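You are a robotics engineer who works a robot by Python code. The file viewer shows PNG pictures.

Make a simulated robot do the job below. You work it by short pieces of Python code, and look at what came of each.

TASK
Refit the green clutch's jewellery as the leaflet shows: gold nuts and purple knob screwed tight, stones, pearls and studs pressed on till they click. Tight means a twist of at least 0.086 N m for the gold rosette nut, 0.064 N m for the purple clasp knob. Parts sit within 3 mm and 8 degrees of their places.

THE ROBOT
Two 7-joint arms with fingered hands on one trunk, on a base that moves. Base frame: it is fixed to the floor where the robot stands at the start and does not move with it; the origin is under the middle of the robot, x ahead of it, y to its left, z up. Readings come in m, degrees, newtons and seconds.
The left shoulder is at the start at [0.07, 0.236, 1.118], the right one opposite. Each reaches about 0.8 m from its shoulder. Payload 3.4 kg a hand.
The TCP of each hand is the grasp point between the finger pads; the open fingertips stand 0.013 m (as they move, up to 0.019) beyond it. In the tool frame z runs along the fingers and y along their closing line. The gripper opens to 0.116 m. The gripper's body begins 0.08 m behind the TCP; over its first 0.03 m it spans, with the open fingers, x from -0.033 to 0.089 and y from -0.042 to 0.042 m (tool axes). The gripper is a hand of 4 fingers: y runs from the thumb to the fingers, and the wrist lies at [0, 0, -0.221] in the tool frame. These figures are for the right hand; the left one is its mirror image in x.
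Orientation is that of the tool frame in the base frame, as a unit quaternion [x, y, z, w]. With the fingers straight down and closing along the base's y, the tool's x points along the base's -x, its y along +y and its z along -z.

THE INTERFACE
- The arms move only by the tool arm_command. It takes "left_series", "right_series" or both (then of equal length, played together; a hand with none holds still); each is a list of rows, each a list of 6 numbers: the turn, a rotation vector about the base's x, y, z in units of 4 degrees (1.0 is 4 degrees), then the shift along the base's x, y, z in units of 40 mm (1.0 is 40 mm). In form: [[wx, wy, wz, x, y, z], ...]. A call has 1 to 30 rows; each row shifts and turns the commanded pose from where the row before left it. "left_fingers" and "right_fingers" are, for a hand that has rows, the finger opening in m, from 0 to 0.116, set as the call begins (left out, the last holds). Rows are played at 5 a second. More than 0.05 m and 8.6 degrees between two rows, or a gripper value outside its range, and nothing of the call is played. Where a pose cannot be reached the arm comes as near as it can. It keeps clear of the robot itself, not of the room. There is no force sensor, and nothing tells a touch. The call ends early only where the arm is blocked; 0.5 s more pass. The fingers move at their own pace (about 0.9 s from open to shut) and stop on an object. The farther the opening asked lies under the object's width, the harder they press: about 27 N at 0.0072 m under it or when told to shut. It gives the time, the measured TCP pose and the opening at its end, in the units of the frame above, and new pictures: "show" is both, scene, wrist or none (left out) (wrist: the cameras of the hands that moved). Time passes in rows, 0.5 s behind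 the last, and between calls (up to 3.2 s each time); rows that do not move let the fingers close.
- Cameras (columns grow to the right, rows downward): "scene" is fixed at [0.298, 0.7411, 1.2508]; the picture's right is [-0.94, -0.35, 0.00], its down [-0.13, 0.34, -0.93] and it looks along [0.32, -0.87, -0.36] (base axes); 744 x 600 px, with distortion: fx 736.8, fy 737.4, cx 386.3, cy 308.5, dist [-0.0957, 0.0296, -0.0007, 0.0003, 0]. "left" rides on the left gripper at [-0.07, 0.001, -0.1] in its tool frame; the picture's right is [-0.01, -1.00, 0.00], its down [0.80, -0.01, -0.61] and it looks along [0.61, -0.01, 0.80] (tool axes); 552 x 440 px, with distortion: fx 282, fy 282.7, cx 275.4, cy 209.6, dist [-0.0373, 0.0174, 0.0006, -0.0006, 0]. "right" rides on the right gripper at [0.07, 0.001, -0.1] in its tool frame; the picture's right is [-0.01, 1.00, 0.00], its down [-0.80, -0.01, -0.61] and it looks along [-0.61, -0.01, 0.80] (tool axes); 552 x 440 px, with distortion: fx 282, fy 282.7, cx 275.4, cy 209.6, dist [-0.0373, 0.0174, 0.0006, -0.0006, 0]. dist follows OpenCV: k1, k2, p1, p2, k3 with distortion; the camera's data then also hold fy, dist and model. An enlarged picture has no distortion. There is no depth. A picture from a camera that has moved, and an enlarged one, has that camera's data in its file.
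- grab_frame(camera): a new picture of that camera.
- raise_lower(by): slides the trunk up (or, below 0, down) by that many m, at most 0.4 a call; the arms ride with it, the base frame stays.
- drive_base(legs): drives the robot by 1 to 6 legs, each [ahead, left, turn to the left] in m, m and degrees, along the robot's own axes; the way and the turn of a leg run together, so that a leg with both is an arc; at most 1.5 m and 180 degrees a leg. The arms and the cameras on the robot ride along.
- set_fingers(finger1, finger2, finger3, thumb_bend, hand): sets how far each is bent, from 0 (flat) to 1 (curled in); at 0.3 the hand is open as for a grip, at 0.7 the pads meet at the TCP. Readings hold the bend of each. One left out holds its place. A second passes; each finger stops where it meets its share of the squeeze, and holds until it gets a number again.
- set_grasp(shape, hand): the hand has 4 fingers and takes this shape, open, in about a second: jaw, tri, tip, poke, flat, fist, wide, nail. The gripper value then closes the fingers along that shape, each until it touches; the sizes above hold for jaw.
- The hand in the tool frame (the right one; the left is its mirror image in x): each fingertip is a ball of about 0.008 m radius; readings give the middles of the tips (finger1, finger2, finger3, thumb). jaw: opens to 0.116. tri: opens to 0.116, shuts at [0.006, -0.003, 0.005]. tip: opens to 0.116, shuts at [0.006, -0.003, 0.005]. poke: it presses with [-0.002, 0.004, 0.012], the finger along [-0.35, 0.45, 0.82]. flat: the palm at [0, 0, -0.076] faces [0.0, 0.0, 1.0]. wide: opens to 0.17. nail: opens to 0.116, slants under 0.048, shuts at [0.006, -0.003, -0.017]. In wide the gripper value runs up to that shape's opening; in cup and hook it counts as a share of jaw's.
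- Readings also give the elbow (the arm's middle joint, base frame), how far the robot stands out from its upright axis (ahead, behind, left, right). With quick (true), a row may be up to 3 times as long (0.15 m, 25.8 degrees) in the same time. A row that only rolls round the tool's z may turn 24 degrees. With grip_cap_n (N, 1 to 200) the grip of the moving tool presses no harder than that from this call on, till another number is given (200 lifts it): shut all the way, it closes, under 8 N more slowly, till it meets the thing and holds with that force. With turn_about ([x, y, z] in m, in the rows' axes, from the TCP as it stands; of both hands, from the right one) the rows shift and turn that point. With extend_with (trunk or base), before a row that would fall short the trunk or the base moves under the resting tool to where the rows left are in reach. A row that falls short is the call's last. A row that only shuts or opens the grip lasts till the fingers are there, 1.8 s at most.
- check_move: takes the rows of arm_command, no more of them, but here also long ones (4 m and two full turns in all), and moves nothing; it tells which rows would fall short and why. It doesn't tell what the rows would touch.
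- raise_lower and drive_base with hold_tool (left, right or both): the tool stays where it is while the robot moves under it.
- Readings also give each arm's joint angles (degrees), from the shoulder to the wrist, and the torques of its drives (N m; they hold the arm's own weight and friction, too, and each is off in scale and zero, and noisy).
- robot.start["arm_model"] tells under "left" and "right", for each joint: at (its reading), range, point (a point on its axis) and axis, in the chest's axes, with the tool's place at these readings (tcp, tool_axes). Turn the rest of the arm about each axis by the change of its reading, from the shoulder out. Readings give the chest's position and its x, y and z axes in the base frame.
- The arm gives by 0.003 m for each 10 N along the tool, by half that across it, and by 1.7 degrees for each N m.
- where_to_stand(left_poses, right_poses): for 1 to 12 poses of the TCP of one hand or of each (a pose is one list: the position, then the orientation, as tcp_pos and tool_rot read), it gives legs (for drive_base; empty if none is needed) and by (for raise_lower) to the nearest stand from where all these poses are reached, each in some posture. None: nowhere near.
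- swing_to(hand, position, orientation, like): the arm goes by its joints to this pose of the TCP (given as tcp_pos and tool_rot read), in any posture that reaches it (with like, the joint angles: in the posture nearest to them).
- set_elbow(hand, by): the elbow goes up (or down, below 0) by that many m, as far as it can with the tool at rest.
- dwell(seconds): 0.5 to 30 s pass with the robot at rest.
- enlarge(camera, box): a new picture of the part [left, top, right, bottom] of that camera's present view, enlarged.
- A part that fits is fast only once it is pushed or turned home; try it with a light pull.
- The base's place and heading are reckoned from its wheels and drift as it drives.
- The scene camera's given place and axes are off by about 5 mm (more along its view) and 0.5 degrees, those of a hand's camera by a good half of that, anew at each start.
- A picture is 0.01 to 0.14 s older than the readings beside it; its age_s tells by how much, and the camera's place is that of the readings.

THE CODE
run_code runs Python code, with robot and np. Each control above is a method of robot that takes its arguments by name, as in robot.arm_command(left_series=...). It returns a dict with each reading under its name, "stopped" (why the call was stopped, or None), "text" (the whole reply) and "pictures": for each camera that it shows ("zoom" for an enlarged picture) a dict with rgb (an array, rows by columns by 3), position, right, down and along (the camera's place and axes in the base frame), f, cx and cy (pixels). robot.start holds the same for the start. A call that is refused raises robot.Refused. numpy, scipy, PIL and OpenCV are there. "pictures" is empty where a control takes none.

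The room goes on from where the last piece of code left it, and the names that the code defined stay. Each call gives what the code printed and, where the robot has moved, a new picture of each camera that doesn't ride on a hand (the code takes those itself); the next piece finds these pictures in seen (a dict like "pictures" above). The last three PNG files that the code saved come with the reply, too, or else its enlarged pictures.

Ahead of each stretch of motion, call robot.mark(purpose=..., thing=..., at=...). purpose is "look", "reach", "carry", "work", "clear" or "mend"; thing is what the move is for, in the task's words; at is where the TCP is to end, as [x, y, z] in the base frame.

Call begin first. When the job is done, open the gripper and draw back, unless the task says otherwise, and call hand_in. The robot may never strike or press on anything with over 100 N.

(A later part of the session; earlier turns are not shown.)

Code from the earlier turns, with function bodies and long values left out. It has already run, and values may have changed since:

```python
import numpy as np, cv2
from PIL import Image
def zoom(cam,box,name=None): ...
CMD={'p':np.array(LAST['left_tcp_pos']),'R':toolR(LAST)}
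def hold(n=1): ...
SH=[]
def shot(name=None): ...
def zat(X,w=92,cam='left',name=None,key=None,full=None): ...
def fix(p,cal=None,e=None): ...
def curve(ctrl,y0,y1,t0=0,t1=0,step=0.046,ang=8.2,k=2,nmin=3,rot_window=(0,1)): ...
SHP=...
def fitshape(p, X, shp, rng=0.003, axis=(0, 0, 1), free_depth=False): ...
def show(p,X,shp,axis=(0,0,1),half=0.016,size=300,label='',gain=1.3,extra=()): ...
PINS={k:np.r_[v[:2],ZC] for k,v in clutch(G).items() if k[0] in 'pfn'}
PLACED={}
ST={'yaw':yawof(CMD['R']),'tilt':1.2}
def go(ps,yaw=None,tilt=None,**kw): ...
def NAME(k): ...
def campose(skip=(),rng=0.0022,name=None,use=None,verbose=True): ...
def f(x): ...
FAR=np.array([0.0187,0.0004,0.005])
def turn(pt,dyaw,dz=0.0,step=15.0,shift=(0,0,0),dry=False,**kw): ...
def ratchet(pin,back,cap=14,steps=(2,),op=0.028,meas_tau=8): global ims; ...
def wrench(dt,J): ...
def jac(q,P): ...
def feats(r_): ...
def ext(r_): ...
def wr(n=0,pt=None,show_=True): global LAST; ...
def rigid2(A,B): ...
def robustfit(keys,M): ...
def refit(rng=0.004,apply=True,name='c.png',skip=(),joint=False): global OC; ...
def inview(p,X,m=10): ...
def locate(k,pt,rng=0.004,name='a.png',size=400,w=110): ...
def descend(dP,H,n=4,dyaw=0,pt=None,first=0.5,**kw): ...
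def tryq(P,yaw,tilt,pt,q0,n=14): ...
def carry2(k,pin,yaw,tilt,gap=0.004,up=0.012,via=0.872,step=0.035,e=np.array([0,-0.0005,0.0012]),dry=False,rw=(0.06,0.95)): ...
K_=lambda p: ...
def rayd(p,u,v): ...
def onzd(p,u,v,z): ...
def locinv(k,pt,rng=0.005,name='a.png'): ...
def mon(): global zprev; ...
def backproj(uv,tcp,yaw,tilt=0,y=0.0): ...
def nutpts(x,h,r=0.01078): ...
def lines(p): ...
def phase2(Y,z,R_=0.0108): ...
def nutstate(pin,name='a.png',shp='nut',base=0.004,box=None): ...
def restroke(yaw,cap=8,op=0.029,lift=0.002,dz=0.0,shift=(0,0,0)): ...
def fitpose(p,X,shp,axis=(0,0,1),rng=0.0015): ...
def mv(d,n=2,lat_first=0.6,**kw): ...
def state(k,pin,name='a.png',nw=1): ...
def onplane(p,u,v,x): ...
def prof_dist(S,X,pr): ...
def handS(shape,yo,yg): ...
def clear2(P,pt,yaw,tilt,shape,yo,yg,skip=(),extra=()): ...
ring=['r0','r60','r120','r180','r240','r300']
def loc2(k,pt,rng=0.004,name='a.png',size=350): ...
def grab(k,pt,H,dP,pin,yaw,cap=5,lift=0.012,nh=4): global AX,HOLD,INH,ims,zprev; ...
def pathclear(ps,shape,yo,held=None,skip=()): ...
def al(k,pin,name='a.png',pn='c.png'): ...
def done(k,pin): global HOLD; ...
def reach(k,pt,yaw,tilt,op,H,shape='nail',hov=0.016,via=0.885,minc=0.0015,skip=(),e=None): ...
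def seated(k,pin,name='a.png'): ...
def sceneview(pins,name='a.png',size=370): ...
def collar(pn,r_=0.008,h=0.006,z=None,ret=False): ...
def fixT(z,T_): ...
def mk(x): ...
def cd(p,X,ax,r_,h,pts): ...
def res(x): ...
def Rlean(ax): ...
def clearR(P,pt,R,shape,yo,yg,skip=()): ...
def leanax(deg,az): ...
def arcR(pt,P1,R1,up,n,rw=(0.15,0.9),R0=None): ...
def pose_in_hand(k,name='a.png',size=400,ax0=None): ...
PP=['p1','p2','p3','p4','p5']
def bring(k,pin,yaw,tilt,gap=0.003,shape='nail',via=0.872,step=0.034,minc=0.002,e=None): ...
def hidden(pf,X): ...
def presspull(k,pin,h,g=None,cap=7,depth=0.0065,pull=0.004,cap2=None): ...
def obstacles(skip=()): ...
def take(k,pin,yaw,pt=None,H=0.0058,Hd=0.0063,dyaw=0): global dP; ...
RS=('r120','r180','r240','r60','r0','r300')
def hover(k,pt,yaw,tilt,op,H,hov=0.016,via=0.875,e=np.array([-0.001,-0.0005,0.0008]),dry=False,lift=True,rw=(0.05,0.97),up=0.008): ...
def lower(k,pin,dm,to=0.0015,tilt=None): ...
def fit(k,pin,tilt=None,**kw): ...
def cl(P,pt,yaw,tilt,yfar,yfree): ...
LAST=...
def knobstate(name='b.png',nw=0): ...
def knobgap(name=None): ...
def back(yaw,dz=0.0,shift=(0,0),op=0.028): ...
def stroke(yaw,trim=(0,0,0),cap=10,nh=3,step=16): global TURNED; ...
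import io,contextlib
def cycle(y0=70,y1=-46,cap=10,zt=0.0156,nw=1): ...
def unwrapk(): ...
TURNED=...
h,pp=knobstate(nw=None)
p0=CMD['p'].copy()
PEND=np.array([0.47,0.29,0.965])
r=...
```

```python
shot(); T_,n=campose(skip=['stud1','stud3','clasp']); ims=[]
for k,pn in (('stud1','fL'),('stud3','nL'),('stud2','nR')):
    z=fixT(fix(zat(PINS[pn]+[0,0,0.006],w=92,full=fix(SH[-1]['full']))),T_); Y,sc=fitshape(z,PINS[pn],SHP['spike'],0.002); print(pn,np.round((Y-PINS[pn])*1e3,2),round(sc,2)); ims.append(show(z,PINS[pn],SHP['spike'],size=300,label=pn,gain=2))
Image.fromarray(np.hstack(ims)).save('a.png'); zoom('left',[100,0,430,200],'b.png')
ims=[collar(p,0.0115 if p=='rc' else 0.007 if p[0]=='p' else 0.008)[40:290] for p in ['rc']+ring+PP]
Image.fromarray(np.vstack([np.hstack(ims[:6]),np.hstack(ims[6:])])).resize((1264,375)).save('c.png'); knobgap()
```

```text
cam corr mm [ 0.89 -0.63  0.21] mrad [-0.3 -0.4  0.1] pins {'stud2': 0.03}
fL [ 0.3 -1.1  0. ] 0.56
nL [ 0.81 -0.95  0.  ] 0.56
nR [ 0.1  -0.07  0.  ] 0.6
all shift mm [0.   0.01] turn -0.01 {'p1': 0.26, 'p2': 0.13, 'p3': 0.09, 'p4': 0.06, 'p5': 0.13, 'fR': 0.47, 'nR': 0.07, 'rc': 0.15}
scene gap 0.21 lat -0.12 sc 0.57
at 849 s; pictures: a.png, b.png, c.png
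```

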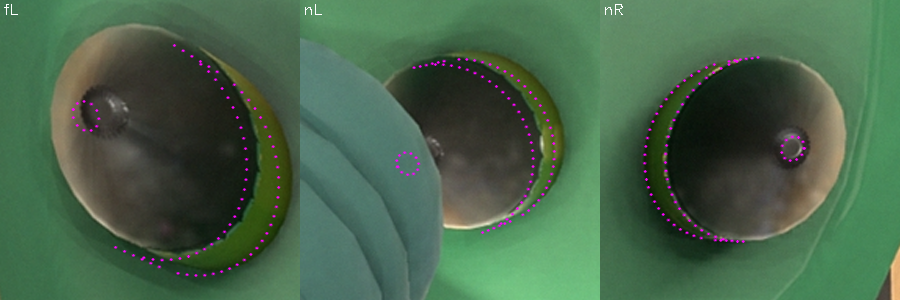

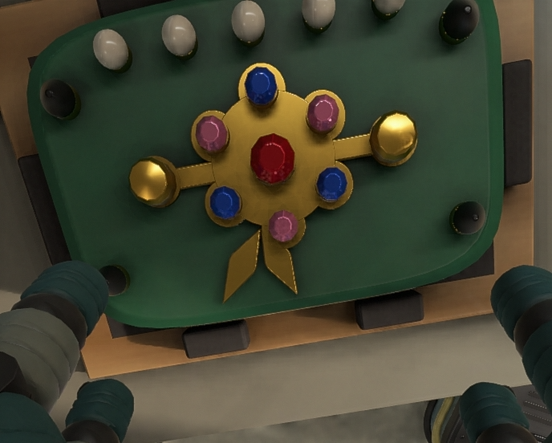

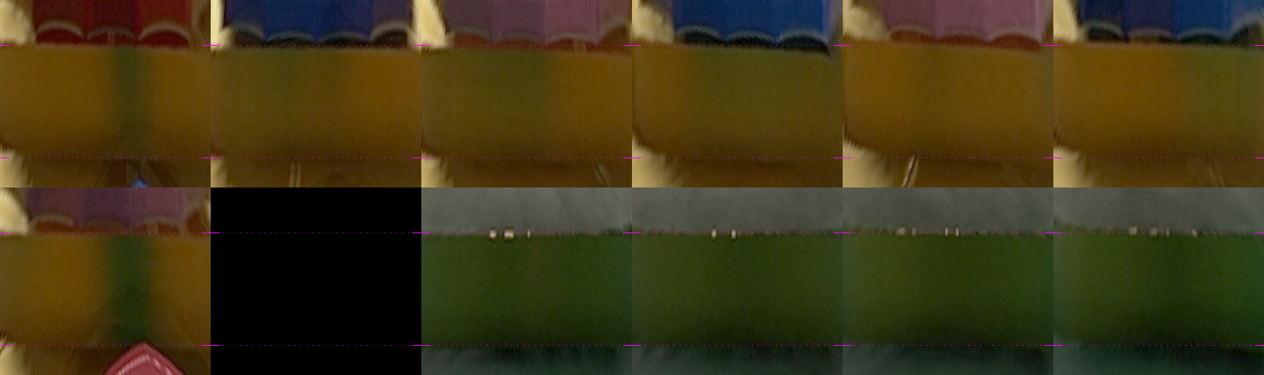

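```python
hid0=hidden; hidden=lambda pf,X: False
T_,n=campose(skip=['stud1','stud3','clasp','purple'],name='c.png'); hidden=hid0; ims=[]
for k,pn in (('stud1','fL'),('stud3','nL'),('stud2','nR')):
    z=fixT(fix(zat(PINS[pn]+[0,0,0.006],w=92,full=fix(SH[-1]['full']))),T_); Y,sc=fitshape(z,PINS[pn],SHP['spike'],0.002); d=(PINS[pn]-z['position']); e=d[:2]/np.linalg.norm(d[:2])
    print(pn,np.round((Y-PINS[pn])*1e3,2),round(sc,2),'as height mm',round(((Y-PINS[pn])[:2]@e)*abs(d[2])/np.linalg.norm(d[:2])*1e3,2)); ims.append(show(z,PINS[pn],SHP['spike'],size=300,label=pn,gain=2))
Image.fromarray(np.hstack(ims)).save('a.png')
```

```text
cam corr mm [ 0.58 -0.18  1.5 ] mrad [-0.2 -0.3  1.6] pins {'nutA': 0.28, 'nutB': 0.49, 'red': 0.24, 'blue2': 0.19, 'blue3': 0.19, 'blue1': 0.82, 'pink1': 0.46, 'pink2': 0.07, 'pink3': 0.19, 'stud2': 0.17}
fL [ 0.05 -0.02  0.  ] 0.56 as height mm -0.0
nL [ 0.22 -0.17  0.  ] 0.56 as height mm -0.58
nR [-0.03  0.01  0.  ] 0.6 as height mm -0.03
at 849 s; pictures: c.png, a.png
```

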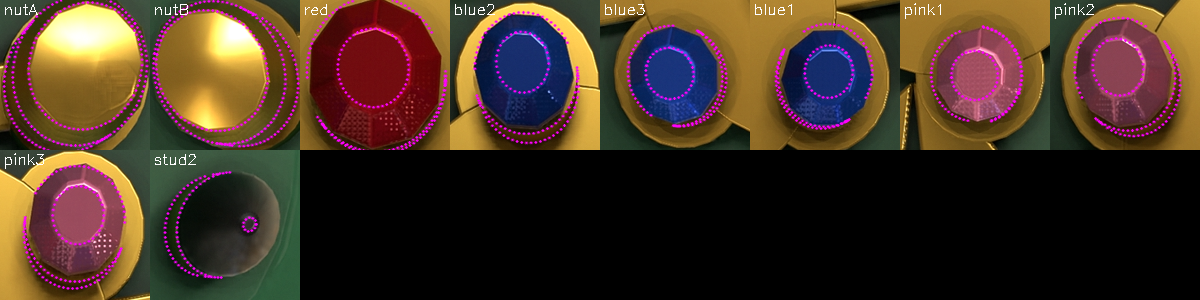

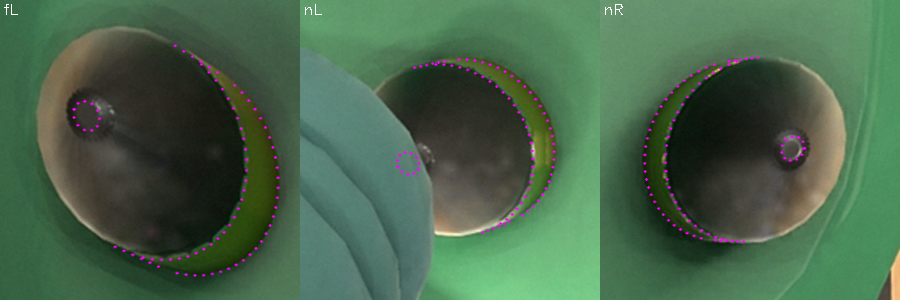

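Request:
hand_in()

```text
Handed in.
```

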